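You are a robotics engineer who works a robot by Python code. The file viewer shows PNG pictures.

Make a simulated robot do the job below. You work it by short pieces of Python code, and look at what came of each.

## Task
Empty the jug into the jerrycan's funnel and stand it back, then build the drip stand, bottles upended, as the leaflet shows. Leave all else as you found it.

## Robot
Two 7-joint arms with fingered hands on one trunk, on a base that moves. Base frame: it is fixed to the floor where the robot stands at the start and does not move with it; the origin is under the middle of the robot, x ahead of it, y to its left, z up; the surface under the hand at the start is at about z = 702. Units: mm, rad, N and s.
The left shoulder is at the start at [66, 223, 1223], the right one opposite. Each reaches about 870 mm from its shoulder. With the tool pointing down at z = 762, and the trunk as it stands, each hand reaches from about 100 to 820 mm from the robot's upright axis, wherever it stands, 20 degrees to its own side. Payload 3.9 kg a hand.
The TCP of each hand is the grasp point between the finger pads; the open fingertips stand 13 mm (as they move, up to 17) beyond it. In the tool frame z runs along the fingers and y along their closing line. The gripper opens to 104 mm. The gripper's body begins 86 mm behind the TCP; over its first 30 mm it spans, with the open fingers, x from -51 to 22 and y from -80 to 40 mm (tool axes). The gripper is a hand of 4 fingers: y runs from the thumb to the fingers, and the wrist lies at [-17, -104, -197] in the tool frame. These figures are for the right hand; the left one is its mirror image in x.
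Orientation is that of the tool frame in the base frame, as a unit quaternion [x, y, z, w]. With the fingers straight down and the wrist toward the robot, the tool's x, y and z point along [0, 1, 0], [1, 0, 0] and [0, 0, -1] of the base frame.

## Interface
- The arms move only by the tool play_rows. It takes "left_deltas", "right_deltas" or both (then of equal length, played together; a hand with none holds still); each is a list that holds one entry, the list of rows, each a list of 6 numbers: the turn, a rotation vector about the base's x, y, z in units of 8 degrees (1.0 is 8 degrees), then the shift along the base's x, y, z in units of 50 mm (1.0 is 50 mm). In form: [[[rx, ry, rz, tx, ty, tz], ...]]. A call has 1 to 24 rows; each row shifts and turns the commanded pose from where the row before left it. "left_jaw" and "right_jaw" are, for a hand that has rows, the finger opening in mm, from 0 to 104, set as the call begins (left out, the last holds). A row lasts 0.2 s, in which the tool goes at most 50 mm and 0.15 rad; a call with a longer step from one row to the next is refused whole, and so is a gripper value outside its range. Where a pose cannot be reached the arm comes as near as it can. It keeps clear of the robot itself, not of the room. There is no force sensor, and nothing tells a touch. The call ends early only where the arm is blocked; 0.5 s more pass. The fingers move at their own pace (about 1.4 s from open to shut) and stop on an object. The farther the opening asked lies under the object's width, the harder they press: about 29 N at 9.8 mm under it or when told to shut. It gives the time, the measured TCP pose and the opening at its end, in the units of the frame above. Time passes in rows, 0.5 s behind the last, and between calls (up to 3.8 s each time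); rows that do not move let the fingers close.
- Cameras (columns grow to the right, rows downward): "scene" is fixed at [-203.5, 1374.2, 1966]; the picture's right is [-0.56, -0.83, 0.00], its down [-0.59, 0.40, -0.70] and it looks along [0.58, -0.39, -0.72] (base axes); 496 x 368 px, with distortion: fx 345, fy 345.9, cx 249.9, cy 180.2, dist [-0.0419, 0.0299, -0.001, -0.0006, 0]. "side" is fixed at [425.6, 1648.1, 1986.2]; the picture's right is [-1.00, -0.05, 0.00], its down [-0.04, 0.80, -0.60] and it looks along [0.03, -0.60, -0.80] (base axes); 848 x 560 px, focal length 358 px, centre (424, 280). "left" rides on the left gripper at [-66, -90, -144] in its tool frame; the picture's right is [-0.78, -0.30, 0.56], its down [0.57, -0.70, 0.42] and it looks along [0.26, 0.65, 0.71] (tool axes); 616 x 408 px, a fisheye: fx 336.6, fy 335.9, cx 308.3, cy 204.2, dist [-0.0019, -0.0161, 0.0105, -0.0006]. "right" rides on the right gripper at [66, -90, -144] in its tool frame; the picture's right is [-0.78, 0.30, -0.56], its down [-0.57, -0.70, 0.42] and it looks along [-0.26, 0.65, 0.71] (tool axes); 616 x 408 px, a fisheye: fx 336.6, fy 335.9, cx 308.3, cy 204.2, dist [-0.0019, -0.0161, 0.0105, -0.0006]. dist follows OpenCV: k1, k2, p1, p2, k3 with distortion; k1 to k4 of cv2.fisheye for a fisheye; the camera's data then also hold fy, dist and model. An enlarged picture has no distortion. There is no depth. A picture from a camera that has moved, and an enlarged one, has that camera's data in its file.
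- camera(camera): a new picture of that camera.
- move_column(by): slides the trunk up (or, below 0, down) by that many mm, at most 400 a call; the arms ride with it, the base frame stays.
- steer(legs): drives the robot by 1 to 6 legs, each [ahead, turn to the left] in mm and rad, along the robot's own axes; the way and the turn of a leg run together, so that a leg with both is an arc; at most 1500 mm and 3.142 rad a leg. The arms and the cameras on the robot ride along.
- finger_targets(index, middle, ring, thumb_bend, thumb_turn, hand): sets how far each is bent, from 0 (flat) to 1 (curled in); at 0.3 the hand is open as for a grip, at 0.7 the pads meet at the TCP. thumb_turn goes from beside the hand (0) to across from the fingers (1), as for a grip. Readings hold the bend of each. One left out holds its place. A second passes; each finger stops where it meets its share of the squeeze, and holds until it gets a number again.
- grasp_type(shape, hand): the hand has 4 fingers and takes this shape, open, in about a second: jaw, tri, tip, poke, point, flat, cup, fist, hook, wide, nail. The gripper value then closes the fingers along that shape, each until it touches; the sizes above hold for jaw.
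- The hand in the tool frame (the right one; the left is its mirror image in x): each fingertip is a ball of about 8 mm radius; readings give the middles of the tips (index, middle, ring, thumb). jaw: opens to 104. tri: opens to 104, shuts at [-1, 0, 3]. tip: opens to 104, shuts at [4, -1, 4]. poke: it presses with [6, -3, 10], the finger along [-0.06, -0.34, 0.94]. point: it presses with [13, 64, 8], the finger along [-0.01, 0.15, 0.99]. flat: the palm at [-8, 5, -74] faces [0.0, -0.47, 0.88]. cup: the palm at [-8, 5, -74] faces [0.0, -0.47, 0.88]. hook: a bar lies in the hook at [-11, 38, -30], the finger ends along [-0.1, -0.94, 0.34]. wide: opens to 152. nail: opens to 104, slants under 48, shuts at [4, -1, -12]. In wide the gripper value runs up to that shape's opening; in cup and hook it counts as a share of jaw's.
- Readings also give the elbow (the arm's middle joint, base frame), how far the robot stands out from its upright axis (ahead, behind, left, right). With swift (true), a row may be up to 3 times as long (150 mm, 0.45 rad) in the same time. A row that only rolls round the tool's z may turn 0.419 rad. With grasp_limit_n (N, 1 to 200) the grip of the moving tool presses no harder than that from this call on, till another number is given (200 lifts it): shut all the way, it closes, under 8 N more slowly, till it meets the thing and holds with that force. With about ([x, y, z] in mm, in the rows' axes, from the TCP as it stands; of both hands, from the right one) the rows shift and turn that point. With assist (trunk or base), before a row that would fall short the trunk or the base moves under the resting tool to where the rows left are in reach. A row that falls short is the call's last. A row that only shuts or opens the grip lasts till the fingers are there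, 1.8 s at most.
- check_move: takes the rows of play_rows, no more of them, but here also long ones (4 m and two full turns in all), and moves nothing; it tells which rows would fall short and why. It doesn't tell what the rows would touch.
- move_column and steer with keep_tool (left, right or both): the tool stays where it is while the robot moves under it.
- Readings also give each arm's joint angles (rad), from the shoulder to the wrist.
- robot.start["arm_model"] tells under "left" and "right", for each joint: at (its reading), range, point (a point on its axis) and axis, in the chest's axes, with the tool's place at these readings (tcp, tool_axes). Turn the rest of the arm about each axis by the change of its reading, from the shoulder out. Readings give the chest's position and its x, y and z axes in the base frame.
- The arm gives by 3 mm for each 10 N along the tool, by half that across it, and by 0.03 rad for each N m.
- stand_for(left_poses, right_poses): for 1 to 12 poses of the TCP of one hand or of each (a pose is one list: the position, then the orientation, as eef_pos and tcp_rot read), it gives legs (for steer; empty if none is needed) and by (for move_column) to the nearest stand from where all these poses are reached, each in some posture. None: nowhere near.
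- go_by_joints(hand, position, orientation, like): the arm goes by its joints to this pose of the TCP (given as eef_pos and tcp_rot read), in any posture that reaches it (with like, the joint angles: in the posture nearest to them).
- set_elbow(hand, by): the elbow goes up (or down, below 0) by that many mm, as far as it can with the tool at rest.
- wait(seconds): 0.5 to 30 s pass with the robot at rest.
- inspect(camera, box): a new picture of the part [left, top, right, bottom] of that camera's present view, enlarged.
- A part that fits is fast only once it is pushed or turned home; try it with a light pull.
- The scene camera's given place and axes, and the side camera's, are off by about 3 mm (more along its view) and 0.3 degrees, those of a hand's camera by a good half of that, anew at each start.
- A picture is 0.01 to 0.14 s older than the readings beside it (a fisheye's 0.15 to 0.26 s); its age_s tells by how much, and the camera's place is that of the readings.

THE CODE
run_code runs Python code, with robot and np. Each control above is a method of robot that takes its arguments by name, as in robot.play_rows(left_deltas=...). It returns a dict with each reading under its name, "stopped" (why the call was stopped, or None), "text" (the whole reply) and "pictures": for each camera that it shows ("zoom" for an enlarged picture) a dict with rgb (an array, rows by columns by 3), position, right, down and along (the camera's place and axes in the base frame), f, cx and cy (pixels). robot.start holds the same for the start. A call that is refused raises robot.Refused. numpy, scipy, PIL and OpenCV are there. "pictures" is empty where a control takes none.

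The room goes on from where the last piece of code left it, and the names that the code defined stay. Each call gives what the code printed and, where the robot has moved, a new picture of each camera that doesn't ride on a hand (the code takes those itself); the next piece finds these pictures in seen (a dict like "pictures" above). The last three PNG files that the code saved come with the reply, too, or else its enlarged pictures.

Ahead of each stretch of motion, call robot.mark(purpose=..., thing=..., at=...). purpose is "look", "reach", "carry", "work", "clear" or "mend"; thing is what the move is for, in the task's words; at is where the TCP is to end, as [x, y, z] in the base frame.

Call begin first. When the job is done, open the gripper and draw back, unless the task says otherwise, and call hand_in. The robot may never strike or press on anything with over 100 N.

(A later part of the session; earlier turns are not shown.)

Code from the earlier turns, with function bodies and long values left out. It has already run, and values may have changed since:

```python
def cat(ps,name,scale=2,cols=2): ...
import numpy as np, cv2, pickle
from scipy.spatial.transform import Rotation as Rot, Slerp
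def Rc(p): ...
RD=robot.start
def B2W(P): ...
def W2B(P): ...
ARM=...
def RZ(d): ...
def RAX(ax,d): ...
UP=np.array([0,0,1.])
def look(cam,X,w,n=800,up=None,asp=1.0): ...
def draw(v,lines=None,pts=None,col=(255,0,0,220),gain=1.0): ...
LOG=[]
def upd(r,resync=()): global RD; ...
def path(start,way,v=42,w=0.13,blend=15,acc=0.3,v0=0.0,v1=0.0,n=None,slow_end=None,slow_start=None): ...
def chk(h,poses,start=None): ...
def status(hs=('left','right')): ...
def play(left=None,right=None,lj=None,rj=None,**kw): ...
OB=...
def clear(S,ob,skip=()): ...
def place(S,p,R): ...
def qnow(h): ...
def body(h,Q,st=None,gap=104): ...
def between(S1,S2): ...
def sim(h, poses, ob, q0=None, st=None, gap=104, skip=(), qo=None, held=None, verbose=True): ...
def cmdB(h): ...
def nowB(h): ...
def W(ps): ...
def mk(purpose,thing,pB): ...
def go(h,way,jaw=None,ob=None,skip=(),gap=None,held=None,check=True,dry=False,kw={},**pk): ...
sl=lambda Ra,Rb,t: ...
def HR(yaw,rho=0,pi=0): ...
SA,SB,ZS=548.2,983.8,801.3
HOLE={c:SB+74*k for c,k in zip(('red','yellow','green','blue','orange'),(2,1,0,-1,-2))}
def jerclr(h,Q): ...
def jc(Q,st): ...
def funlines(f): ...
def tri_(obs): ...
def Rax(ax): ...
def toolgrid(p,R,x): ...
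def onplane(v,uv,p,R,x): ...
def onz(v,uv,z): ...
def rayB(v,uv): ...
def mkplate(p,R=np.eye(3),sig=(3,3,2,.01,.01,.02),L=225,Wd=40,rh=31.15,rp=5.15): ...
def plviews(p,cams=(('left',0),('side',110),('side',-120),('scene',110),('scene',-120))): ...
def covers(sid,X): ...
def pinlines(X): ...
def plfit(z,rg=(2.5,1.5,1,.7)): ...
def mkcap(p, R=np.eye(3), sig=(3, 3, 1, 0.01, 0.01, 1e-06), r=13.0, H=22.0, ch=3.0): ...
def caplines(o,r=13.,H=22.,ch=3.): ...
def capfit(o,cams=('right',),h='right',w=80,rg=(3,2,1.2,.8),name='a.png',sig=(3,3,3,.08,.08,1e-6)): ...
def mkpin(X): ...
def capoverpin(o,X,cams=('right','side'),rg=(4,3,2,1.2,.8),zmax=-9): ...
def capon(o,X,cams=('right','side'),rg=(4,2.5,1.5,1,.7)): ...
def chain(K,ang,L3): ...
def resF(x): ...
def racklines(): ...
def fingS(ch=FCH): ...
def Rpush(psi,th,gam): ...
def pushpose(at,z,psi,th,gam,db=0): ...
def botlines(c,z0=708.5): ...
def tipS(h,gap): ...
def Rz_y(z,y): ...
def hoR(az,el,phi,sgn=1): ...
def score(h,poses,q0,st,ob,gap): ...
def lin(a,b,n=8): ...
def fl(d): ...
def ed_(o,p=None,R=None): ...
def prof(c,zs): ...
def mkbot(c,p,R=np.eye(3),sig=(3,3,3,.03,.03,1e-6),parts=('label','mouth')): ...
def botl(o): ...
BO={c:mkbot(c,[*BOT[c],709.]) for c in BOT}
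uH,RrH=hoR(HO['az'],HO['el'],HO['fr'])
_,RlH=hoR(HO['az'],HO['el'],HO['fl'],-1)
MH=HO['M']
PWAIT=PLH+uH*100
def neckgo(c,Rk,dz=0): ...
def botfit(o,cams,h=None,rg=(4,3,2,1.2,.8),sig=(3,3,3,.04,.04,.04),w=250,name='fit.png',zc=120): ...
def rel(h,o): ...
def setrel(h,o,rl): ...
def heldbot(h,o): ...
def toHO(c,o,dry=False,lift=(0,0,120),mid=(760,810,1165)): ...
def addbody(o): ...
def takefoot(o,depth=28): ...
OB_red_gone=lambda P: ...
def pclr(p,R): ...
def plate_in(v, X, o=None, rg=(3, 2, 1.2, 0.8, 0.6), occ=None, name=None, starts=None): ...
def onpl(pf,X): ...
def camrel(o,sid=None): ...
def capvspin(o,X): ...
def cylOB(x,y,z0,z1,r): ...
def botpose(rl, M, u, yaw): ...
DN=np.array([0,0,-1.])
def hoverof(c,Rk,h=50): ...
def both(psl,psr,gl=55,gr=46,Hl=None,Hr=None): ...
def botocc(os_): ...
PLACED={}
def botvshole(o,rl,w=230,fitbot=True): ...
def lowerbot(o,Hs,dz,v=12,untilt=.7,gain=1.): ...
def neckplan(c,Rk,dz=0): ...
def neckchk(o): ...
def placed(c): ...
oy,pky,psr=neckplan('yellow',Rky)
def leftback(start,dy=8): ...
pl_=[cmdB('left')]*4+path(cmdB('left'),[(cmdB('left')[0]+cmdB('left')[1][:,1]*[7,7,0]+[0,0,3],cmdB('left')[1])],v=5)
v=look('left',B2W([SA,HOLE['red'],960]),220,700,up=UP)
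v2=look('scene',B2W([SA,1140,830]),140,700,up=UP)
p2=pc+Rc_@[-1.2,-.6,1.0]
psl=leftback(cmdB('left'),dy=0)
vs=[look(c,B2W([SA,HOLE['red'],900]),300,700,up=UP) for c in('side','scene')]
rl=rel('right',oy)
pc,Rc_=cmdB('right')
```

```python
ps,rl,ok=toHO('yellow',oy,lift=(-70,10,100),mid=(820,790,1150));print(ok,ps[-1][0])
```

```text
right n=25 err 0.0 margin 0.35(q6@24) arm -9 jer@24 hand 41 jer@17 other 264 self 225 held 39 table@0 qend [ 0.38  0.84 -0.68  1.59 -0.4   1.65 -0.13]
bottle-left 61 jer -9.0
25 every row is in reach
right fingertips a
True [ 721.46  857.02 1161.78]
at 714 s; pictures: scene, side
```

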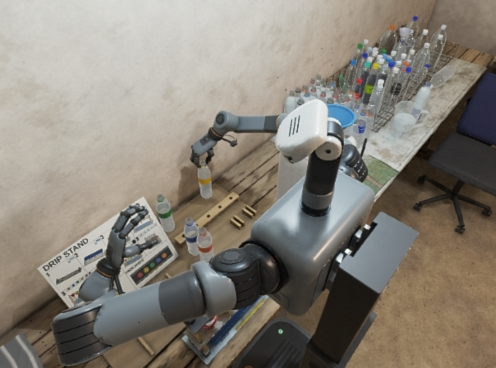

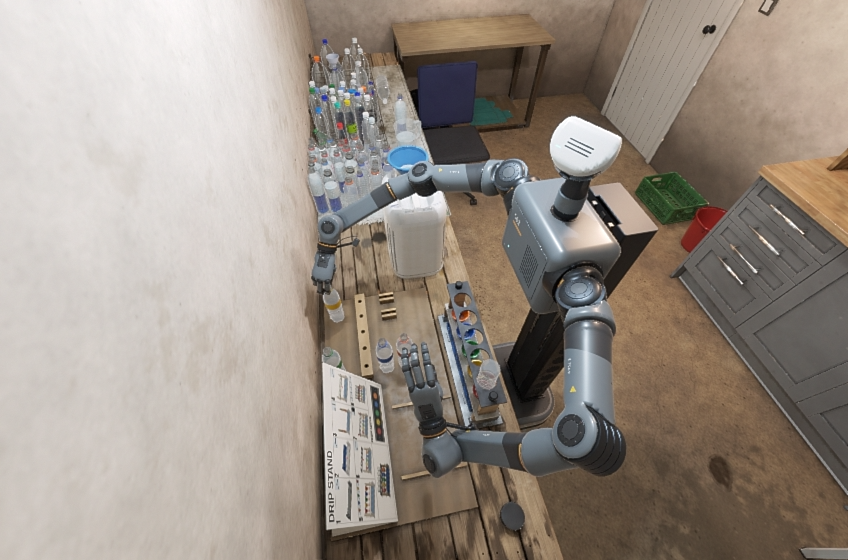

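```python
q165=np.array(LOG[165]['right_joint angles']);print(q165,W2B(np.array(LOG[165]['right_elbow'])),jerclr('right',q165[None]))
for i in (163,164,165,166,167,168): print(i,LOG[i]['right_joint angles'],W2B(np.array(LOG[i]['right_eef_pos'])).round())
Q=sim('right',ps,OB,gap=20);S,_=body('right',Q[-1]);d=OB['jer'](S[0,:18,:3])-S[0,:18,3];print(np.c_[S[0,:18],d].round())
```

```text
[ 0.77  1.22 -1.24  1.74 -0.09  1.49 -0.35] [ 547.02  463.29 1252.2 ] [60.17]
163 [1.159, 1.0, -1.695, 1.283, -0.764, 1.131, 1.1] [805. 765. 917.]
164 [1.208, 1.061, -1.677, 1.354, -0.77, 1.166, 1.148] [803. 762. 953.]
165 [0.771, 1.215, -1.243, 1.737, -0.093, 1.485, -0.354] [ 721.  858. 1160.]
166 [0.773, 1.222, -1.239, 1.744, -0.091, 1.482, -0.347] [ 721.  858. 1160.]
167 [0.773, 1.222, -1.239, 1.744, -0.089, 1.484, -0.347] [ 721.  858. 1160.]
168 [0.773, 1.222, -1.239, 1.744, -0.089, 1.482, -0.347] [ 721.  858. 1160.]
right n=25 err 0.0 margin 0.35(q6@24) arm -9 jer@24 hand 41 jer@17 other 264 self 225 qend [ 0.38  0.84 -0.68  1.59 -0.4   1.65 -0.13]
[[ 389.  700. 1312.   56.  253.]
 [ 404.  676. 1290.   56.  218.]
 [ 420.  652. 1267.   56.  183.]
 [ 435.  628. 1245.   55.  148.]
 [ 450.  603. 1222.   55.  114.]
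 [ 465.  579. 1200.   55.   80.]
 [ 480.  555. 1177.   54.   49.]
 [ 495.  531. 1155.   54.   21.]
 [ 510.  507. 1132.   54.   -5.]
 [ 510.  507. 1132.   54.   -5.]
 [ 549.  526. 1131.   53.   -9.]
 [ 588.  545. 1129.   52.   -9.]
 [ 626.  564. 1128.   50.   -3.]
 [ 665.  584. 1126.   49.   10.]
 [ 703.  603. 1125.   48.   26.]
 [ 742.  622. 1123.   46.   43.]
 [ 781.  642. 1122.   45.   63.]
 [ 819.  661. 1120.   44.   92.]]
at 714 s; pictures: none, as the robot has not moved
```

```python
def hopose(o,droop=0):
    rl=rel('right',o);ax=-(RrH@rl[1][:,2]);cr=np.cross(ax,uH);Rh=Rot.from_rotvec(cr/max(np.linalg.norm(cr),1e-9)*np.arccos(np.clip(ax@uH,-1,1))).as_matrix()@RrH
    return MH+uH*209.5-Rh@rl[0],Rh,rl
ph,Rh,rl=hopose(oy);pc,Rc_=cmdB('right');Hb=heldbot('right',oy)
def tryw(w,nm='',start=None,q0=None,Hb=None,show=True):
    ps=path(start or cmdB('right'),w,v=32,w=.11,blend=40);Q=sim('right',ps,OB,gap=20,held=Hb,verbose=False,q0=q0)
    S,_=body('right',Q,gap=20);j=jerclr('right',Q);Hs=np.array([place(Hb,*x) for x in ps]);hc,hn=clear(Hs,OB,('table',));hh,hn2=clear(S[:,18:],OB)
    mg=np.minimum(Q-ARM['right']['rng'][:,0],ARM['right']['rng'][:,1]-Q).min()
    Sl=body('left',qnow('left'),gap=92)[0][0]
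    if show: print(nm,'n',len(ps),'jer',j.min().round(),'elb z',S[-1,8,2].round(),'held',hc.min().round(),hn[hc.argmin()],'hand',hh.min().round(),hn2[hh.argmin()],'mg',mg.round(2),'left',round(float(between(Hs,Sl).min())),Q[-1])
    return ps,Q
for y1 in (0,30,60):
  for mid in ((850,760,1060),(820,800,1200),(900,850,1180),(760,780,1100)):
    for f in (.15,.5,.8):
        R1=RZ(y1)@Rc_
        w=[(pc+[-70,10,90],sl(Rc_,R1,.5)),(np.array(mid,float),sl(R1,Rh,f)),(ph,Rh)]
        tryw(w,str((y1,mid,f)),Hb=Hb)
```

```text
(0, (850, 760, 1060), 0.15) n 27 jer -7.0 elb z 1135.0 held 22.0 b_blue hand 23.0 jer mg 0.36 left 63 [ 0.39  0.86 -0.69  1.59 -0.39  1.65 -0.14]
(0, (850, 760, 1060), 0.5) n 26 jer -13.0 elb z 1135.0 held 41.0 rack hand 0.0 jer mg 0.36 left 63 [ 0.39  0.85 -0.69  1.59 -0.39  1.65 -0.14]
(0, (850, 760, 1060), 0.8) n 27 jer -45.0 elb z 1137.0 held 41.0 rack hand 23.0 jer mg 0.28 left 63 [ 0.39  0.86 -0.7   1.6  -0.39  1.65 -0.15]
(0, (820, 800, 1200), 0.15) n 30 jer 8.0 elb z 1158.0 held 41.0 rack hand 47.0 wall mg 0.37 left 63 [ 0.45  0.94 -0.81  1.62 -0.3   1.62 -0.22]
(0, (820, 800, 1200), 0.5) n 26 jer -6.0 elb z 1136.0 held 41.0 rack hand 47.0 wall mg 0.36 left 63 [ 0.39  0.86 -0.7   1.59 -0.39  1.65 -0.14]
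(0, (820, 800, 1200), 0.8) n 26 jer -8.0 elb z 1134.0 held 41.0 rack hand 47.0 wall mg 0.36 left 63 [ 0.39  0.85 -0.69  1.59 -0.4   1.65 -0.14]
(0, (900, 850, 1180), 0.15) n 29 jer -17.0 elb z 1123.0 held 41.0 rack hand 47.0 wall mg 0.34 left 63 [ 0.36  0.81 -0.63  1.58 -0.44  1.67 -0.1 ]
(0, (900, 850, 1180), 0.5) n 26 jer -14.0 elb z 1127.0 held 37.0 leaf hand 47.0 wall mg 0.34 left 63 [ 0.37  0.82 -0.65  1.59 -0.43  1.66 -0.11]
(0, (900, 850, 1180), 0.8) n 27 jer -10.0 elb z 1131.0 held 33.0 leaf hand 47.0 wall mg 0.35 left 62 [ 0.38  0.84 -0.67  1.59 -0.41  1.66 -0.13]
(0, (760, 780, 1100), 0.15) n 29 jer 10.0 elb z 1161.0 held 26.0 b_blue hand 37.0 jer mg 0.24 left 63 [ 0.46  0.95 -0.83  1.62 -0.29  1.62 -0.24]
(0, (760, 780, 1100), 0.5) n 26 jer -5.0 elb z 1138.0 held 24.0 b_blue hand 13.0 jer mg 0.36 left 63 [ 0.4   0.87 -0.71  1.6  -0.38  1.65 -0.15]
(0, (760, 780, 1100), 0.8) n 26 jer -28.0 elb z 1136.0 held 41.0 rack hand -21.0 jer mg 0.36 left 63 [ 0.39  0.86 -0.7   1.59 -0.39  1.65 -0.14]
(30, (850, 760, 1060), 0.15) n 25 jer 6.0 elb z 1153.0 held 7.0 b_blue hand 43.0 jer mg 0.38 left 63 [ 0.44  0.93 -0.79  1.61 -0.32  1.63 -0.21]
(30, (850, 760, 1060), 0.5) n 25 jer 2.0 elb z 1148.0 held 23.0 b_blue hand 28.0 jer mg 0.37 left 63 [ 0.42  0.91 -0.76  1.61 -0.34  1.63 -0.19]
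(30, (850, 760, 1060), 0.8) n 27 jer -31.0 elb z 1146.0 held 41.0 rack hand 37.0 jer mg 0.21 left 63 [ 0.42  0.9  -0.75  1.6  -0.35  1.63 -0.18]
(30, (820, 800, 1200), 0.15) n 28 jer 9.0 elb z 1160.0 held 41.0 rack hand 47.0 wall mg 0.39 left 63 [ 0.46  0.95 -0.82  1.62 -0.29  1.62 -0.23]
(30, (820, 800, 1200), 0.5) n 25 jer 2.0 elb z 1148.0 held 41.0 rack hand 47.0 wall mg 0.38 left 63 [ 0.42  0.91 -0.76  1.61 -0.34  1.63 -0.19]
(30, (820, 800, 1200), 0.8) n 25 jer -1.0 elb z 1144.0 held 41.0 rack hand 47.0 wall mg 0.37 left 63 [ 0.41  0.89 -0.74  1.6  -0.36  1.64 -0.17]
(30, (900, 850, 1180), 0.15) n 27 jer -3.0 elb z 1140.0 held 41.0 rack hand 47.0 wall mg 0.36 left 63 [ 0.4   0.88 -0.72  1.6  -0.37  1.64 -0.16]
(30, (900, 850, 1180), 0.5) n 25 jer -5.0 elb z 1139.0 held 41.0 rack hand 47.0 wall mg 0.36 left 63 [ 0.4   0.87 -0.71  1.6  -0.38  1.64 -0.15]
(30, (900, 850, 1180), 0.8) n 27 jer -4.0 elb z 1139.0 held 33.0 leaf hand 47.0 wall mg 0.36 left 62 [ 0.4   0.87 -0.71  1.6  -0.38  1.64 -0.16]
(30, (760, 780, 1100), 0.15) n 27 jer 14.0 elb z 1168.0 held 21.0 b_orange hand 47.0 wall mg 0.4 left 63 [ 0.49  0.98 -0.87  1.62 -0.26  1.61 -0.26]
(30, (760, 780, 1100), 0.5) n 25 jer 6.0 elb z 1152.0 held 17.0 b_blue hand 26.0 jer mg 0.38 left 63 [ 0.44  0.92 -0.78  1.61 -0.32  1.63 -0.2 ]
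(30, (760, 780, 1100), 0.8) n 25 jer -13.0 elb z 1147.0 held 30.0 b_blue hand 6.0 jer mg 0.37 left 63 [ 0.42  0.9  -0.76  1.61 -0.34  1.63 -0.19]
(60, (850, 760, 1060), 0.15) n 27 jer 11.0 elb z 1162.0 held -1.0 b_blue hand 46.0 wall mg 0.39 left 63 [ 0.47  0.96 -0.84  1.62 -0.28  1.62 -0.24]
(60, (850, 760, 1060), 0.5) n 26 jer 7.0 elb z 1156.0 held 8.0 b_blue hand 46.0 wall mg 0.38 left 63 [ 0.45  0.94 -0.8   1.61 -0.31  1.62 -0.22]
(60, (850, 760, 1060), 0.8) n 28 jer -15.0 elb z 1153.0 held 41.0 b_blue hand 46.0 wall mg 0.13 left 63 [ 0.44  0.92 -0.79  1.61 -0.32  1.63 -0.21]
(60, (820, 800, 1200), 0.15) n 27 jer 11.0 elb z 1163.0 held 42.0 rack hand 47.0 wall mg 0.39 left 63 [ 0.47  0.96 -0.84  1.62 -0.28  1.61 -0.24]
(60, (820, 800, 1200), 0.5) n 26 jer 7.0 elb z 1155.0 held 42.0 rack hand 46.0 wall mg 0.38 left 63 [ 0.45  0.93 -0.8   1.61 -0.31  1.62 -0.21]
(60, (820, 800, 1200), 0.8) n 26 jer 4.0 elb z 1150.0 held 42.0 rack hand 46.0 wall mg 0.37 left 63 [ 0.43  0.92 -0.77  1.61 -0.33  1.63 -0.2 ]
(60, (900, 850, 1180), 0.15) n 27 jer 3.0 elb z 1149.0 held 42.0 rack hand 46.0 wall mg 0.38 left 63 [ 0.43  0.91 -0.77  1.61 -0.34  1.63 -0.19]
(60, (900, 850, 1180), 0.5) n 26 jer 1.0 elb z 1146.0 held 42.0 rack hand 46.0 wall mg 0.37 left 63 [ 0.42  0.9  -0.75  1.6  -0.35  1.63 -0.18]
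(60, (900, 850, 1180), 0.8) n 27 jer -0.0 elb z 1144.0 held 38.0 b_green hand 47.0 wall mg 0.28 left 62 [ 0.41  0.89 -0.74  1.6  -0.35  1.64 -0.18]
(60, (760, 780, 1100), 0.15) n 27 jer 16.0 elb z 1172.0 held 11.0 b_orange hand 47.0 wall mg 0.4 left 63 [ 0.5   0.99 -0.89  1.63 -0.25  1.61 -0.27]
(60, (760, 780, 1100), 0.5) n 26 jer 10.0 elb z 1161.0 held 15.0 b_blue hand 26.0 jer mg 0.39 left 63 [ 0.46  0.96 -0.83  1.62 -0.29  1.62 -0.24]
(60, (760, 780, 1100), 0.8) n 25 jer 1.0 elb z 1155.0 held 21.0 b_blue hand 26.0 jer mg 0.36 left 63 [ 0.45  0.93 -0.8   1.61 -0.31  1.62 -0.21]
at 714 s; pictures: none, as the robot has not moved
```

```python
def hopose2(o,M,fr,az=86,el=3,rl=None):
    u,Rr=hoR(az,el,fr);rl=rl or rel('right',o);ax=-(Rr@rl[1][:,2]);cr=np.cross(ax,u);Rh=Rot.from_rotvec(cr/max(np.linalg.norm(cr),1e-9)*np.arccos(np.clip(ax@u,-1,1))).as_matrix()@Rr
    return np.array(M,float)+u*209.5-Rh@rl[0],Rh
for M in ((722,858,1160),(722,858,1200),(722,900,1190)):
  for fr,el in ((170,3),(185,3),(200,3),(170,-10),(185,-10)):
    ph,Rh=hopose2(oy,M,fr,el=el);R1=RZ(30)@Rc_
    w=[(pc+[-70,10,90],sl(Rc_,R1,.5)),(np.array([820,800,M[2]+20.]),sl(R1,Rh,.35)),(ph,Rh)]
    tryw(w,str((M,fr,el)),Hb=Hb)
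```

```text
((722, 858, 1160), 170, 3) n 25 jer 5.0 elb z 1151.0 held 41.0 rack hand 47.0 wall mg 0.38 left 63 [ 0.43  0.92 -0.78  1.61 -0.33  1.63 -0.2 ]
((722, 858, 1160), 185, 3) n 27 jer 24.0 elb z 1167.0 held 41.0 rack hand 47.0 wall mg 0.39 left 62 [ 0.48  0.97 -0.77  1.63 -0.44  1.62 -0.37]
((722, 858, 1160), 200, 3) n 28 jer 43.0 elb z 1184.0 held 41.0 rack hand 47.0 wall mg 0.43 left 62 [ 0.5   1.03 -0.75  1.67 -0.54  1.58 -0.55]
((722, 858, 1160), 170, -10) n 24 jer 39.0 elb z 1184.0 held 41.0 rack hand 47.0 wall mg 0.47 left 57 [ 0.51  1.04 -0.81  1.68 -0.37  1.54 -0.05]
((722, 858, 1160), 185, -10) n 26 jer 59.0 elb z 1200.0 held 41.0 rack hand 47.0 wall mg 0.45 left 57 [ 0.57  1.07 -0.81  1.69 -0.48  1.56 -0.21]
((722, 858, 1200), 170, 3) n 26 jer 23.0 elb z 1163.0 held 41.0 rack hand 47.0 wall mg 0.42 left 47 [ 0.45  0.96 -0.73  1.69 -0.28  1.58 -0.13]
((722, 858, 1200), 185, 3) n 27 jer 39.0 elb z 1180.0 held 41.0 rack hand 47.0 wall mg 0.42 left 47 [ 0.5   1.01 -0.73  1.7  -0.39  1.59 -0.3 ]
((722, 858, 1200), 200, 3) n 28 jer 56.0 elb z 1197.0 held 41.0 rack hand 47.0 wall mg 0.44 left 47 [ 0.54  1.06 -0.71  1.73 -0.49  1.56 -0.47]
((722, 858, 1200), 170, -10) n 24 jer 57.0 elb z 1198.0 held 41.0 rack hand 47.0 wall mg 0.49 left 66 [ 0.54  1.08 -0.77  1.74 -0.32  1.51  0.02]
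((722, 858, 1200), 185, -10) n 26 jer 72.0 elb z 1213.0 held 41.0 rack hand 47.0 wall mg 0.46 left 66 [ 0.6   1.1  -0.77  1.74 -0.43  1.55 -0.13]
((722, 900, 1190), 170, 3) n 26 jer 8.0 elb z 1149.0 held 41.0 rack hand 47.0 wall mg 0.5 left 13 [ 0.49  0.87 -0.78  1.67 -0.33  1.51 -0.13]
((722, 900, 1190), 185, 3) n 27 jer 24.0 elb z 1165.0 held 41.0 rack hand 47.0 wall mg 0.49 left 12 [ 0.54  0.92 -0.78  1.69 -0.44  1.51 -0.29]
((722, 900, 1190), 200, 3) n 28 jer 42.0 elb z 1183.0 held 41.0 rack hand 47.0 wall mg 0.52 left 12 [ 0.58  0.97 -0.77  1.72 -0.54  1.48 -0.45]
((722, 900, 1190), 170, -10) n 24 jer 41.0 elb z 1182.0 held 41.0 rack hand 47.0 wall mg 0.57 left 25 [ 0.58  0.98 -0.82  1.73 -0.37  1.43  0.04]
((722, 900, 1190), 185, -10) n 26 jer 57.0 elb z 1198.0 held 41.0 rack hand 47.0 wall mg 0.54 left 25 [ 0.64  1.01 -0.82  1.73 -0.49  1.47 -0.11]
at 714 s; pictures: none, as the robot has not moved
```

```python
MH=np.array([722,858,1190.]);FR=195;PWAIT=np.array([741.5,1137,1200.])
ph,Rh=hopose2(oy,MH,FR);R1=RZ(30)@Rc_
w=[(pc+[-70,10,90],sl(Rc_,R1,.5)),(np.array([820,800,1200.]),sl(R1,Rh,.35)),(ph,Rh)]
ps,Q=tryw(w,Hb=Hb);rl=rel('right',oy)
t=chk('right',W(ps));print(t[:40])
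if jerclr('right',Q).min()>35 and 'fall short' not in t:
    r=play(right=W(ps));status();print(RD['right_fingertips'],jerclr('right',qnow('right')[None]))
    setrel('right',oy,rl);addbody(oy)
    botfit(oy,('side','scene','left','right'),'right',rg=(12,9,6,4,3,2,1.2,.8),sig=(14,14,14,.08,.08,.08),zc=110,w=280);print(oy.p,oy.R[:,2])
```

```text
n 28 jer 46.0 elb z 1187.0 held 41.0 rack hand 47.0 wall mg 0.42 left 50 [ 0.52  1.03 -0.73  1.7  -0.47  1.58 -0.43]
every row is in reach
right fingertips a
left B [ 741.71 1137.54 1175.  ] err [0.2  0.61 0.35] [ 0.26  0.13 -0.3 ] gap 92.1 q [ 1.19  1.45 -2.05  1.81  0.76  1.68  0.77] elb [ 513.03 1409.08 1337.6 ]
right B [ 720.79  856.7  1189.8 ] err [ 0.06 -0.38 -1.61] [-0.21  0.13 -0.18] gap 15.3 q [ 0.51  1.03 -0.72  1.7  -0.48  1.58 -0.43] elb [ 526.34  475.44 1187.5 ]
t 719.9 chest [ 307.97  921.64 1311.3 ] base [76.5, 966.9, 0.261]
[[8.2, 15.3, 4.1], [-11.1, 13.1, 4.5], [-28.9, -4.7, -64.4], [0.0, -18.8, 3.0]] [45.63]
[v0 o0 n85 0.26] [v1 o0 n82 0.29] [v2 o0 n84 0.23] [v3 o0 n144 0.23]
 obj 0 p [ 738.48 1064.92 1180.55] rot [ 40.76 -94.82  95.17] +- [0.35 0.26 0.4 ] [0.17 1.27 0.15]
right mouth in tool [-1.2 -0.2 -6.2] foot [ 49.9  -8.7 202.9] axis in tool [-0.24  0.04 -0.97]
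[ 738.48 1064.92 1180.55] [-0.08 -1.    0.04]
at 720 s; pictures: scene, side, fit.png
```

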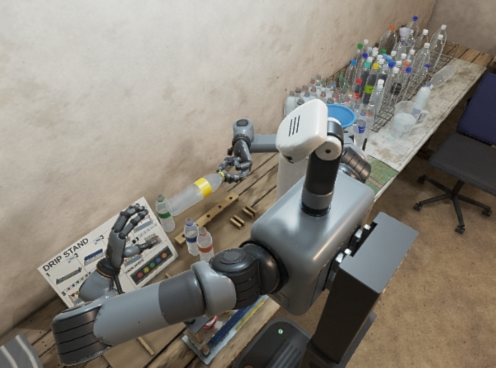

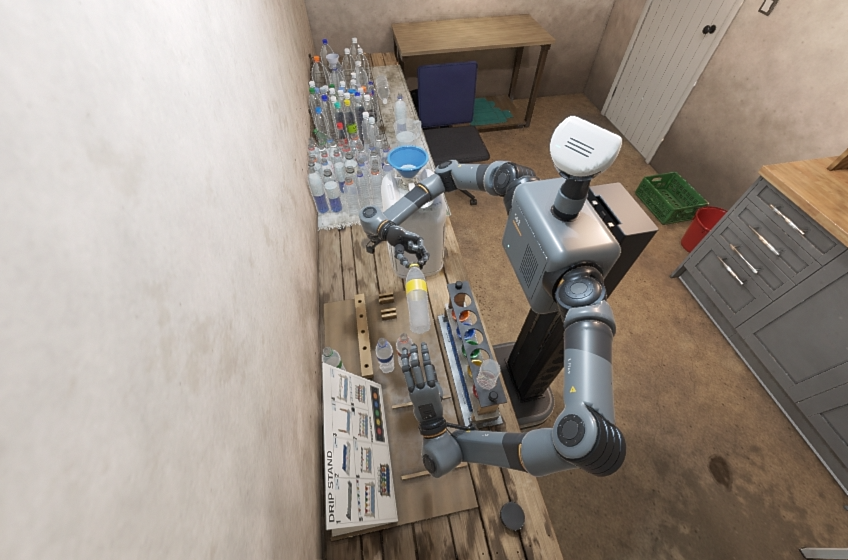

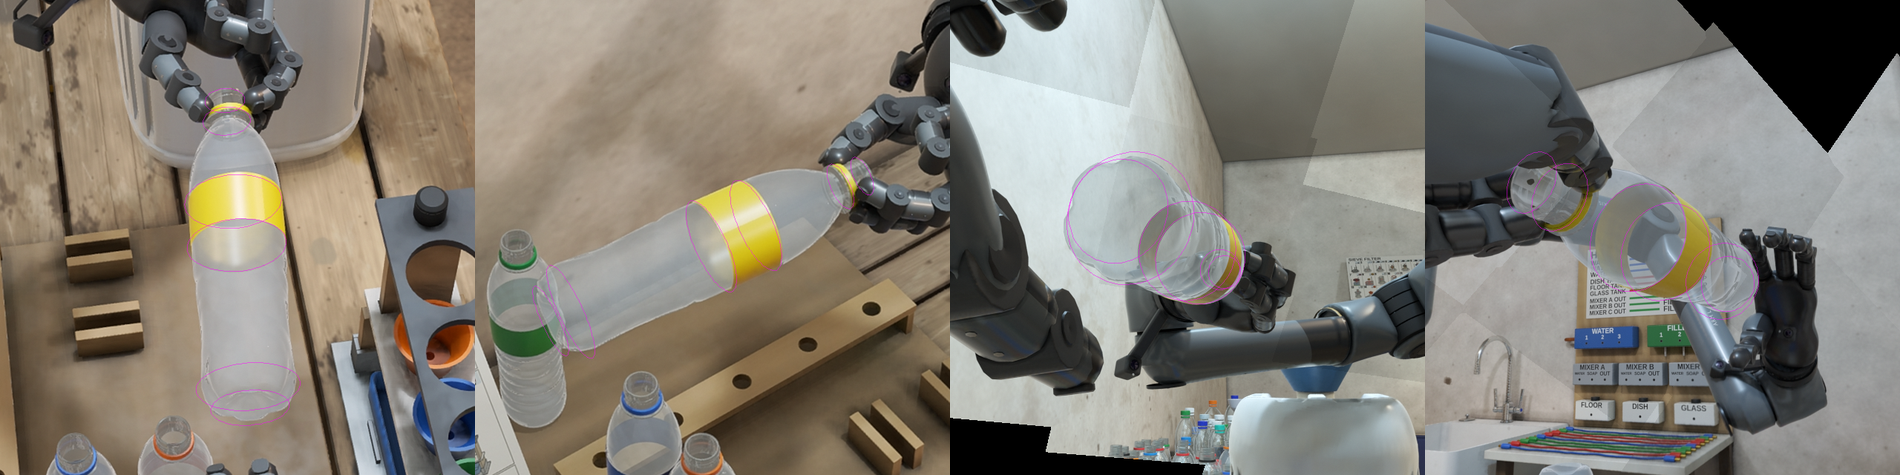

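```python
def takefoot(o,depth=28,jaw=86,yoff=-1):
    ax=o.R[:,2];pc,Rc_=cmdB('left');pn,Rn=nowB('left');Rl2=Rz_y(ax,RlH[:,1])
    p2=o.p-Rl2@[0,yoff,-depth]+(pc-pn)*.6
    mk('reach',o.c+' bottle',p2)
    r=go('left',[(p2-ax*55,Rl2),(p2,Rl2)],jaw=jaw,v=18,blend=10,kw=dict(grasp_limit_n=9))
    vs=botfit(o,('side','scene','left','right'),'left',rg=(3,2,1.2,.8),sig=(3,3,3,.02,.02,.02),zc=90,w=220);print(RD['left_fingertips'])
takefoot(oy)
```

```text
[v0 o0 n80 0.23] [v1 o0 n67 0.21] [v2 o0 n130 0.25] [v3 o0 n133 0.20]
 obj 0 p [ 741.1  1065.7  1182.38] rot [ 39.73 -94.96  94.59] +- [0.22 0.24 0.34] [0.14 1.13 0.09]
left mouth in tool [ -0.4   0.7 185.4] foot [  2.6   1.4 -30. ] axis in tool [-0.01 -0.    1.  ]
[[-12.3, 49.9, 3.4], [11.1, 51.0, 3.6], [34.4, 50.5, 1.7], [0.4, -52.1, 3.1]]
at 722 s; pictures: scene, side, fit.png
```

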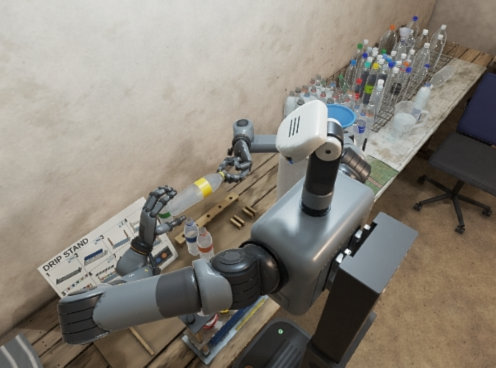

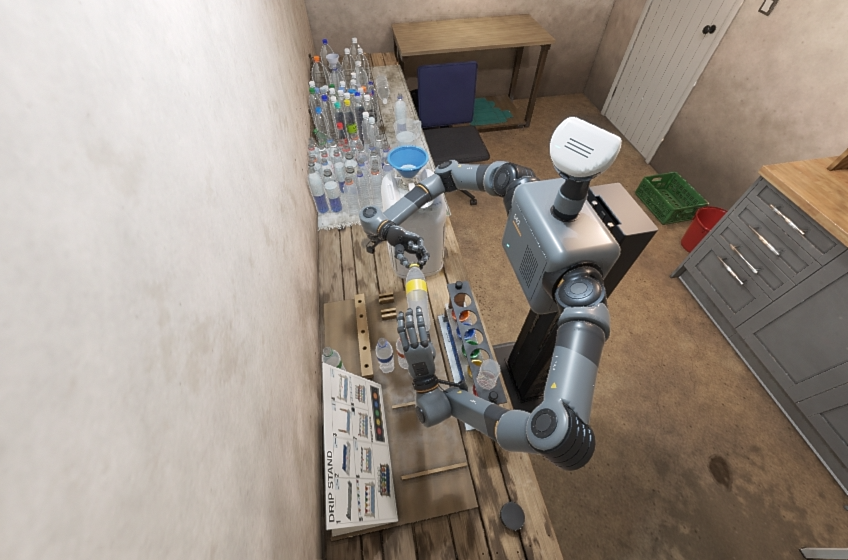

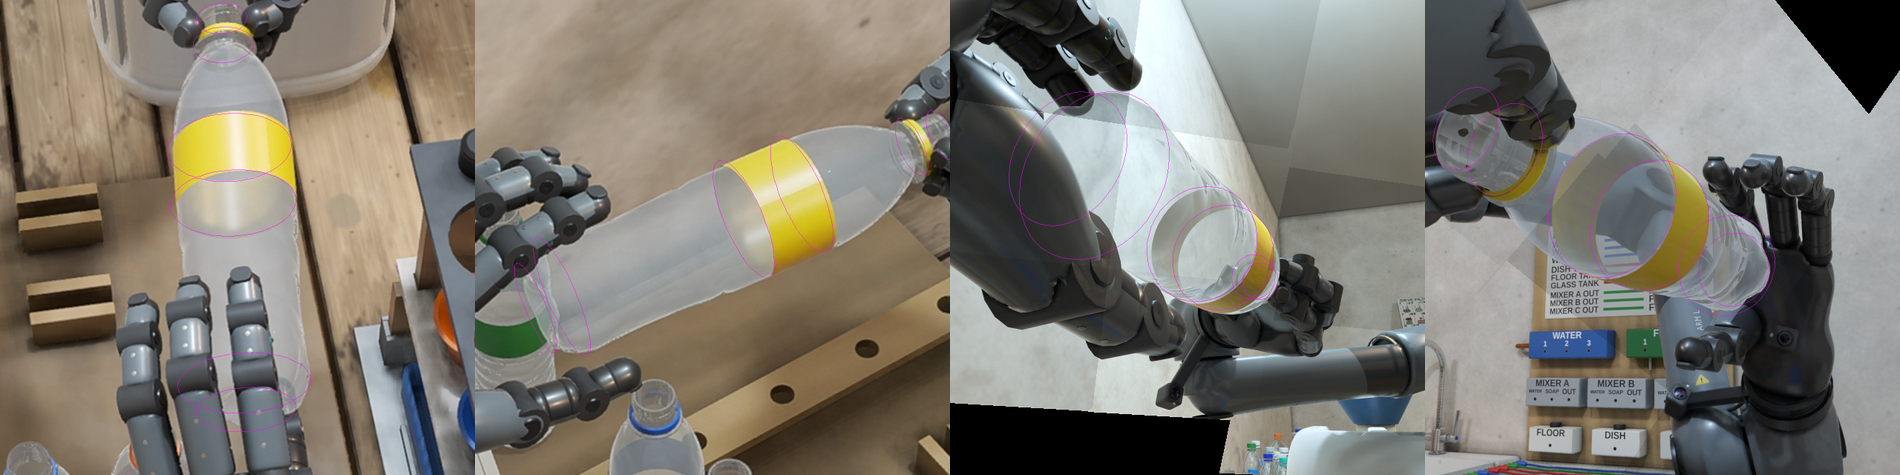

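```python
def closefoot(o):
    r=upd(robot.finger_targets(index=.7,middle=.7,thumb_bend=.7,hand='left'));print(RD['left_fingertips'],RD['left_bend'],RD['left_finger_gap'])
    botfit(o,('side','scene','left','right'),'left',rg=(8,6,4,3,2,1.2,.8),sig=(6,6,6,.04,.04,.04),zc=90,w=240);print(RD['right_fingertips'])
closefoot(oy)
```

```text
[[-10.2, 41.2, 5.7], [10.6, 39.6, 7.2], [34.4, 50.5, 1.7], [-4.2, -26.7, 4.8]] [0.43, 0.44, 0.37, 0.63, 0.98] 52.6
[v0 o0 n85 0.35] [v1 o0 n72 0.17] [v2 o0 n130 0.33] [v3 o0 n129 0.19]
 obj 0 p [ 741.22 1065.8  1187.89] rot [ 40.19 -96.25  93.71] +- [0.22 0.25 0.38] [0.25 2.27 0.11]
left mouth in tool [ -1.8   0.5 186.5] foot [ -0.3   5.5 -28.9] axis in tool [-0.01 -0.02  1.  ]
[[8.2, 15.3, 4.1], [-11.1, 13.1, 4.5], [-28.9, -4.7, -64.4], [0.0, -18.8, 3.0]]
at 723 s; pictures: scene, side, fit.png
```

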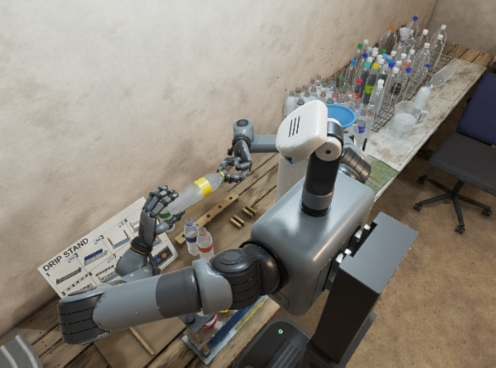

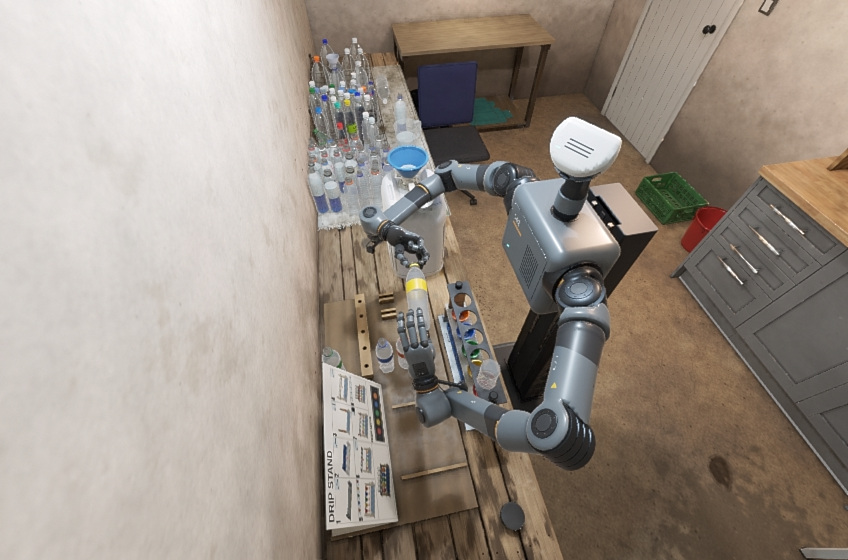

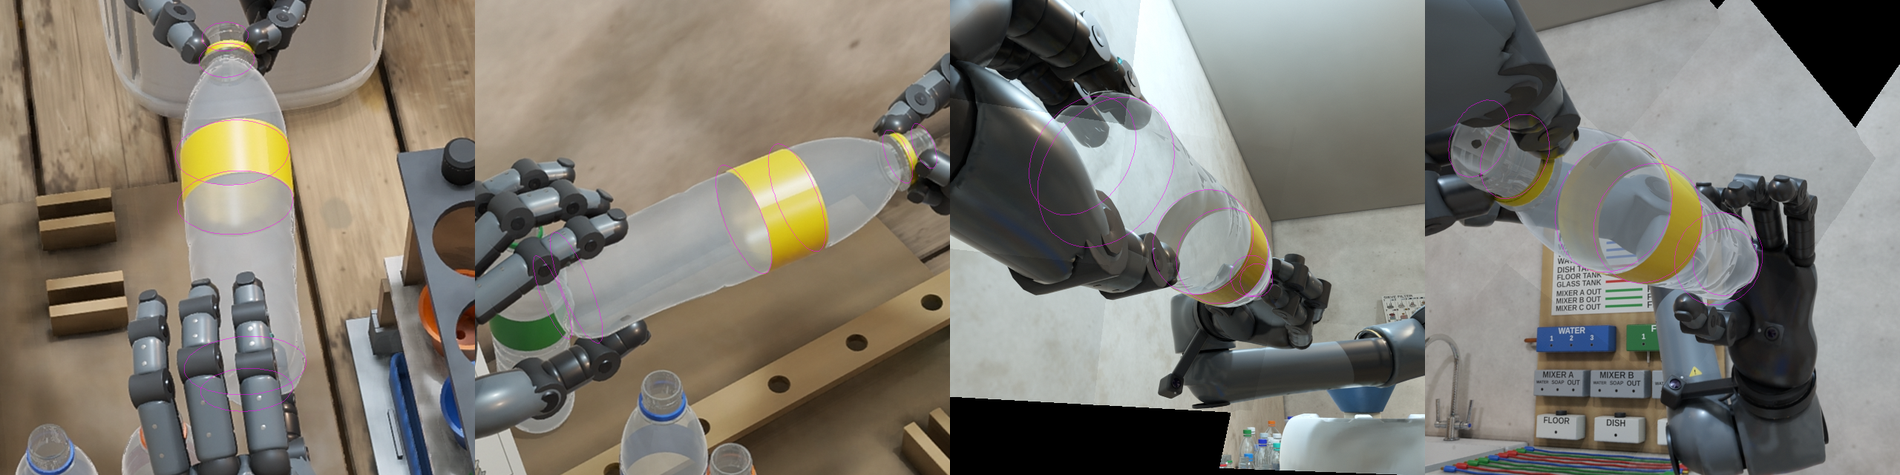

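```python
def letneck(o):
    pc,Rc_=cmdB('right');ax=o.R[:,2];rl=rel('left',o);mk('clear',o.c+' bottle',pc+ax*30)
    r=play(right=W([(pc,Rc_)]*3+path((pc,Rc_),[(pc+ax*30,Rc_)],v=12)),rj=50)
    print(RD['left_fingertips'],RD['right_fingertips']);setrel('left',o,rl)
    botfit(o,('side','scene','left','right'),'left',rg=(6,4,3,2,1.2,.8),sig=(5,5,5,.04,.04,.04),zc=110,w=280);return rel('left',o)
ps=[(cmdB('right')[0]+oy.R[:,2]*t,cmdB('right')[1]) for t in (10,20,30)];Q=sim('right',ps,OB,gap=50)
rlL=letneck(oy)
```

```text
right n=3 err 0.0 margin 0.36(q6@2) arm 47 jer@0 hand 101 jer@2 other 173 self 217 qend [ 0.47  1.09 -0.68  1.69 -0.45  1.65 -0.45]
[[-10.2, 41.2, 5.7], [10.8, 37.7, 7.5], [34.4, 50.5, 1.7], [-4.2, -26.0, 5.5]] [[9.2, 33.2, 3.9], [-11.0, 33.0, 3.7], [-29.9, -6.9, -54.9], [-0.1, -33.9, 3.2]]
[v0 o0 n117 0.26] [v1 o0 n90 0.29] [v2 o0 n132 0.21] [v3 o0 n132 0.22]
 obj 0 p [ 741.08 1065.62 1190.3 ] rot [ 40.28 -96.55  92.95] +- [0.22 0.24 0.36] [0.25 2.21 0.08]
left mouth in tool [ -3.8   0.6 186.5] foot [ -0.9   7.7 -28.8] axis in tool [-0.01 -0.03  1.  ]
at 727 s; pictures: scene, side, fit.png
```

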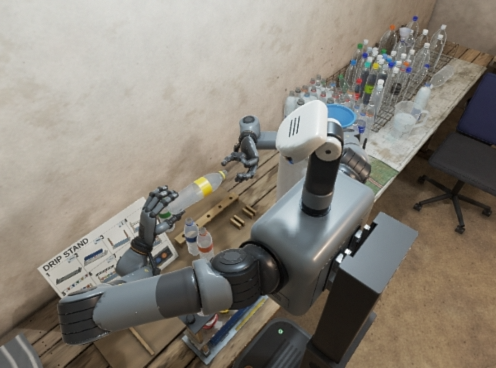

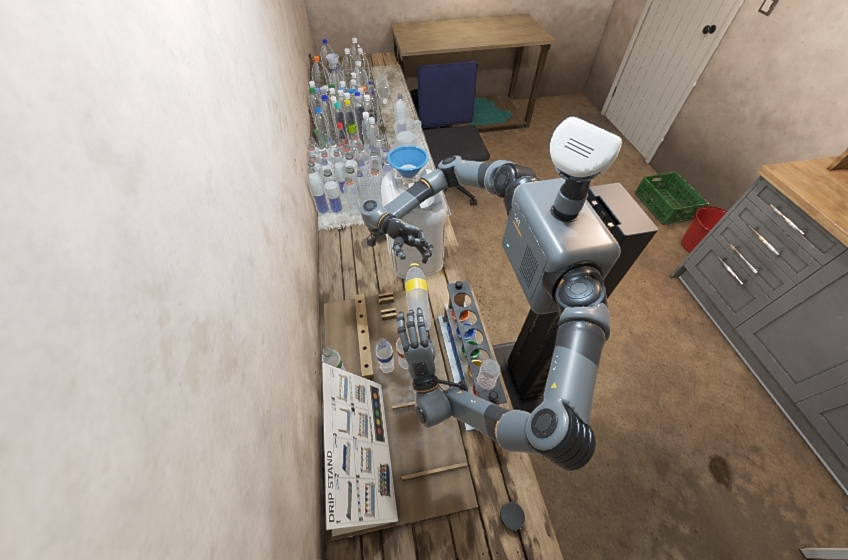

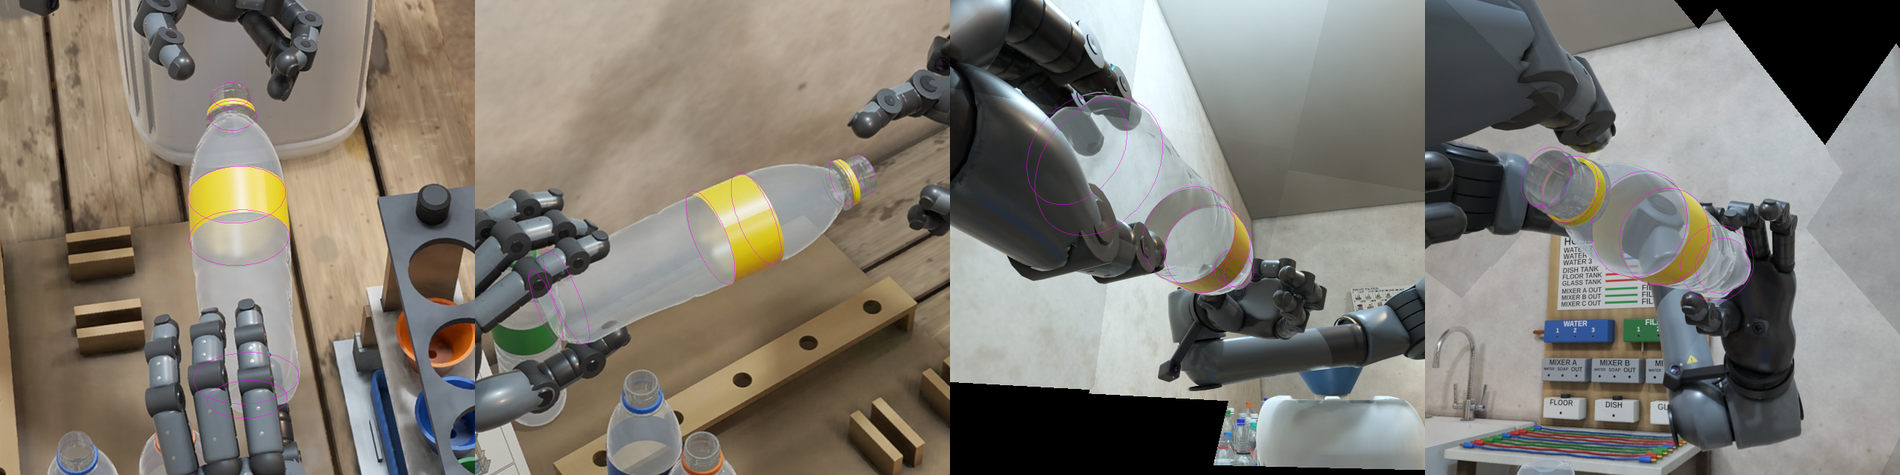

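```python
og=mkbot('green',BO['green'].p.copy());botfit(og,('side','scene'),sig=(4,4,1,1e-6,1e-6,1e-6),zc=150,w=200,name='a.png');print(og.p,BO['green'].p)
def lefttohole(c,rl,yw,start=None,v=30):
    pc,Rc_=start or cmdB('left');H=np.array([SA,HOLE[c],0]);e=botpose(rl,H+[0,0,945],DN,yw);m=botpose(rl,H+[70,-14,968],[-.08,0,-1],yw)
    w=[(np.array([700,(pc[1]+m[0][1])/2+15,1190.]),sl(Rc_,m[1],.5)),m,botpose(rl,H+[8,-3,962],DN,yw),e]
    return path((pc,Rc_),w,v=v,w=.11,blend=24,slow_end=(40,12))
Hl=heldbot('left',oy)
for yw in (170,185,200,215):
    psl=lefttohole('yellow',rlL,yw);print(yw);Q=sim('left',psl+[botpose(rlL,[SA,HOLE['yellow'],z],DN,yw) for z in (900,850,805)],OB,gap=55)
    Hs=np.array([place(Hl,*x) for x in psl]);cc,nn=clear(Hs,OB,('plate',));print('   held',cc.min().round(),nn[cc.argmin()])
pc,Rc_=cmdB('right')
for lean,yaw in ((10,70),(5,60),(10,55),(0,60),(5,75),(10,85)):
    Rkg=RAX([0,1,0],-lean)@HR(yaw);ph=hoverof('green',Rkg)
    psr=path(cmdB('right'),[(np.array([830,810,1170.]),sl(Rc_,Rkg,.4)),(ph+[-25,-15,55],sl(Rc_,Rkg,.95)),(ph,Rkg)],v=42,blend=40)
    print(lean,yaw,ph);Q=sim('right',psr+[(ph-[0,0,z],Rkg) for z in (25,50)],OB,gap=46,skip=('b_green',))
```

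```text
[v0 o0 n81 0.19] [v1 o0 n62 0.15]
 obj 0 p [1025.24  938.32  707.32] rot [ 0.  0. -0.] +- [0.32 0.35 0.6 ] [0. 0. 0.]
[1025.24  938.32  707.32] [1024.3   937.96  707.26]
170
left n=31 err 0.0 margin 0.20(q6@12) arm 150 p_red@0 hand 26 p_red@30 other 129 self 54 qend [ 1.68  0.98 -2.11  2.11 -1.    1.18  0.83]
   held 13.0 p_red
185
left n=30 err 0.0 margin 0.23(q4@26) arm 150 p_red@0 hand 34 p_red@29 other 157 self 59 qend [ 1.68  1.08 -2.17  2.13 -0.93  1.07  0.92]
   held 13.0 p_red
200
left n=28 err 0.0 margin 0.19(q4@24) arm 145 p_red@27 hand 28 p_red@27 other 152 self 58 qend [ 1.68  1.19 -2.22  2.17 -0.88  0.96  1.01]
   held 13.0 p_red
215
left n=27 err 0.0 margin 0.14(q4@23) arm 137 p_red@26 hand 18 p_red@26 other 145 self 61 qend [ 1.67  1.31 -2.27  2.23 -0.86  0.84  1.12]
   held 14.0 p_red
10 70 [1025.12  939.14  966.31]
right n=25 err 0.0 margin 0.37(q6@0) arm 54 jer@0 hand -3 leaf@24 other 164 self 220 qend [ 1.25  0.31 -1.8   0.45 -0.42  0.62  1.67]
5 60 [1024.76  939.18  966.28]
right n=26 err 0.0 margin 0.37(q6@0) arm 54 jer@0 hand -1 leaf@24 other 163 self 220 qend [ 1.32  0.32 -1.99  0.51 -0.26  0.55  1.87]
10 55 [1025.43  939.18  966.36]
right n=26 err 0.0 margin 0.35(q3@23) arm 54 jer@0 hand 1 leaf@24 other 162 self 220 qend [ 1.42  0.41 -2.16  0.83  0.08  0.23  1.72]
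0 60 [1024.19  939.18  966.26]
right n=26 err 2.4 margin 0.13(q4@25) arm 54 jer@0 hand -1 leaf@24 other 162 self 218 qend [ 1.26  0.15 -2.09  0.16 -0.14  0.78  1.88]
5 75 [1024.45  939.11  966.25]
right n=25 err 18.5 margin 0.04(q4@24) arm 54 jer@0 hand -6 leaf@24 other 164 self 214 qend [ 1.25  0.1  -2.28  0.08  0.13  0.91  1.55]
10 85 [1024.83  939.02  966.25]
right n=23 err 13.2 margin 0.14(q4@20) arm 54 jer@0 hand 1 leaf@21 other 165 self 220 qend [ 1.32  0.24 -2.15  0.36  0.03  0.81  1.36]
at 727 s; pictures: a.png
```

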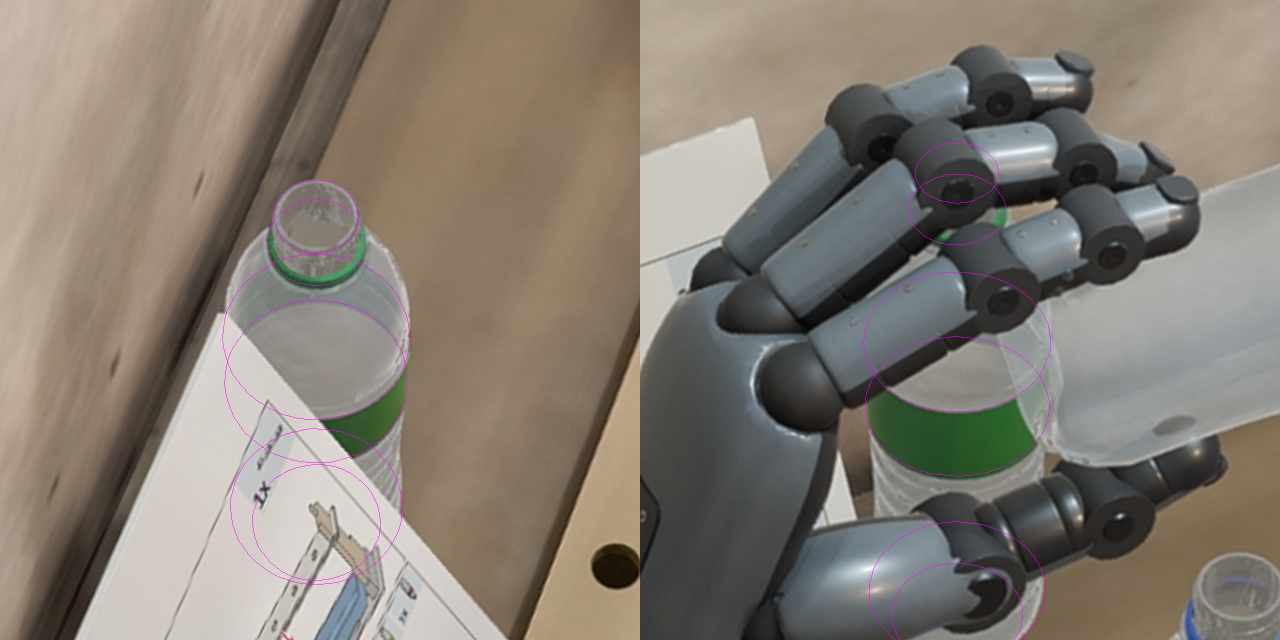

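```python
print([ (z,float(OB['leaf'](np.array([1040,1003.,z]))) ) for z in (850,900,930,960,1000)])
X0=np.array([1060,1010,930.])
va=look('side',B2W(X0),300,800,up=UP);vb=look('scene',B2W(X0),300,800,up=UP)
cat([draw(va,None),draw(vb,None)],'a.png',1,2)
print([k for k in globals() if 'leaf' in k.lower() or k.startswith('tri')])
```

```text
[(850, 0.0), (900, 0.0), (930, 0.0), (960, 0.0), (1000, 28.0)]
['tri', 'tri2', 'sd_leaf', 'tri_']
at 727 s; pictures: a.png
```

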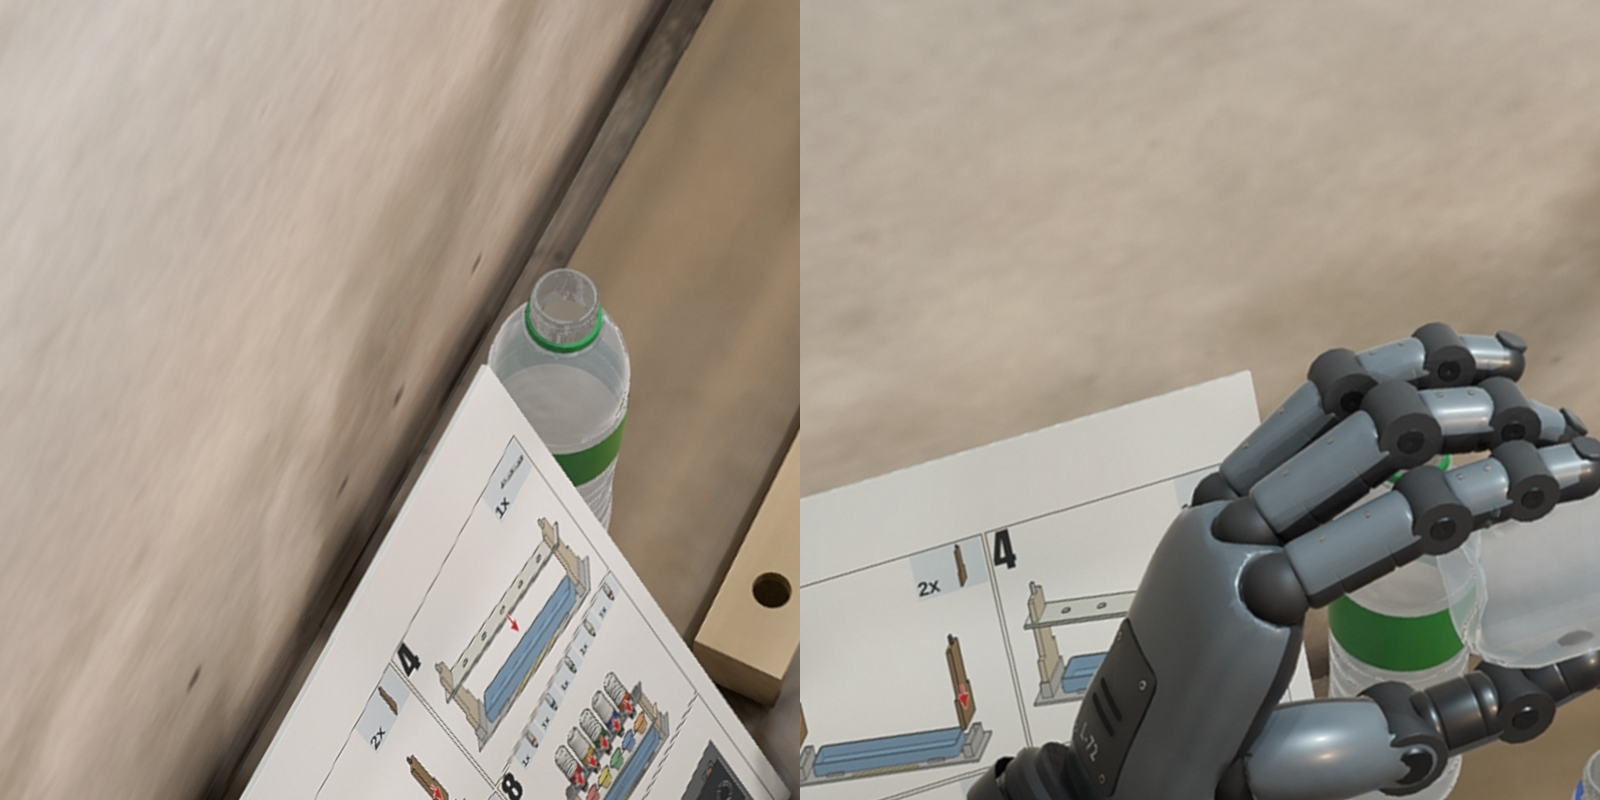

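```python
def rayB(v,uv):
    d=np.array([(uv[0]-v['cx'])/v['f'],(uv[1]-v['cy'])/v['f'],1.])@Rc(v).T;o=W2B(v['position']);return o,(W2B(v['position']+d)-o)/np.linalg.norm(d)
def xrays(rs):
    A=sum(np.eye(3)-np.outer(d,d) for o,d in rs);b=sum((np.eye(3)-np.outer(d,d))@o for o,d in rs);X=np.linalg.solve(A,b);return X,[float(np.linalg.norm(np.cross(X-o,d))) for o,d in rs]
print(xrays([rayB(va,(486,365)),rayB(vb,(450,371))]))
```

```text
(array([1021.13, 1004.98,  983.86]), [1.6630911893066775, 1.663091189306607])
at 727 s; pictures: none, as the robot has not moved
```

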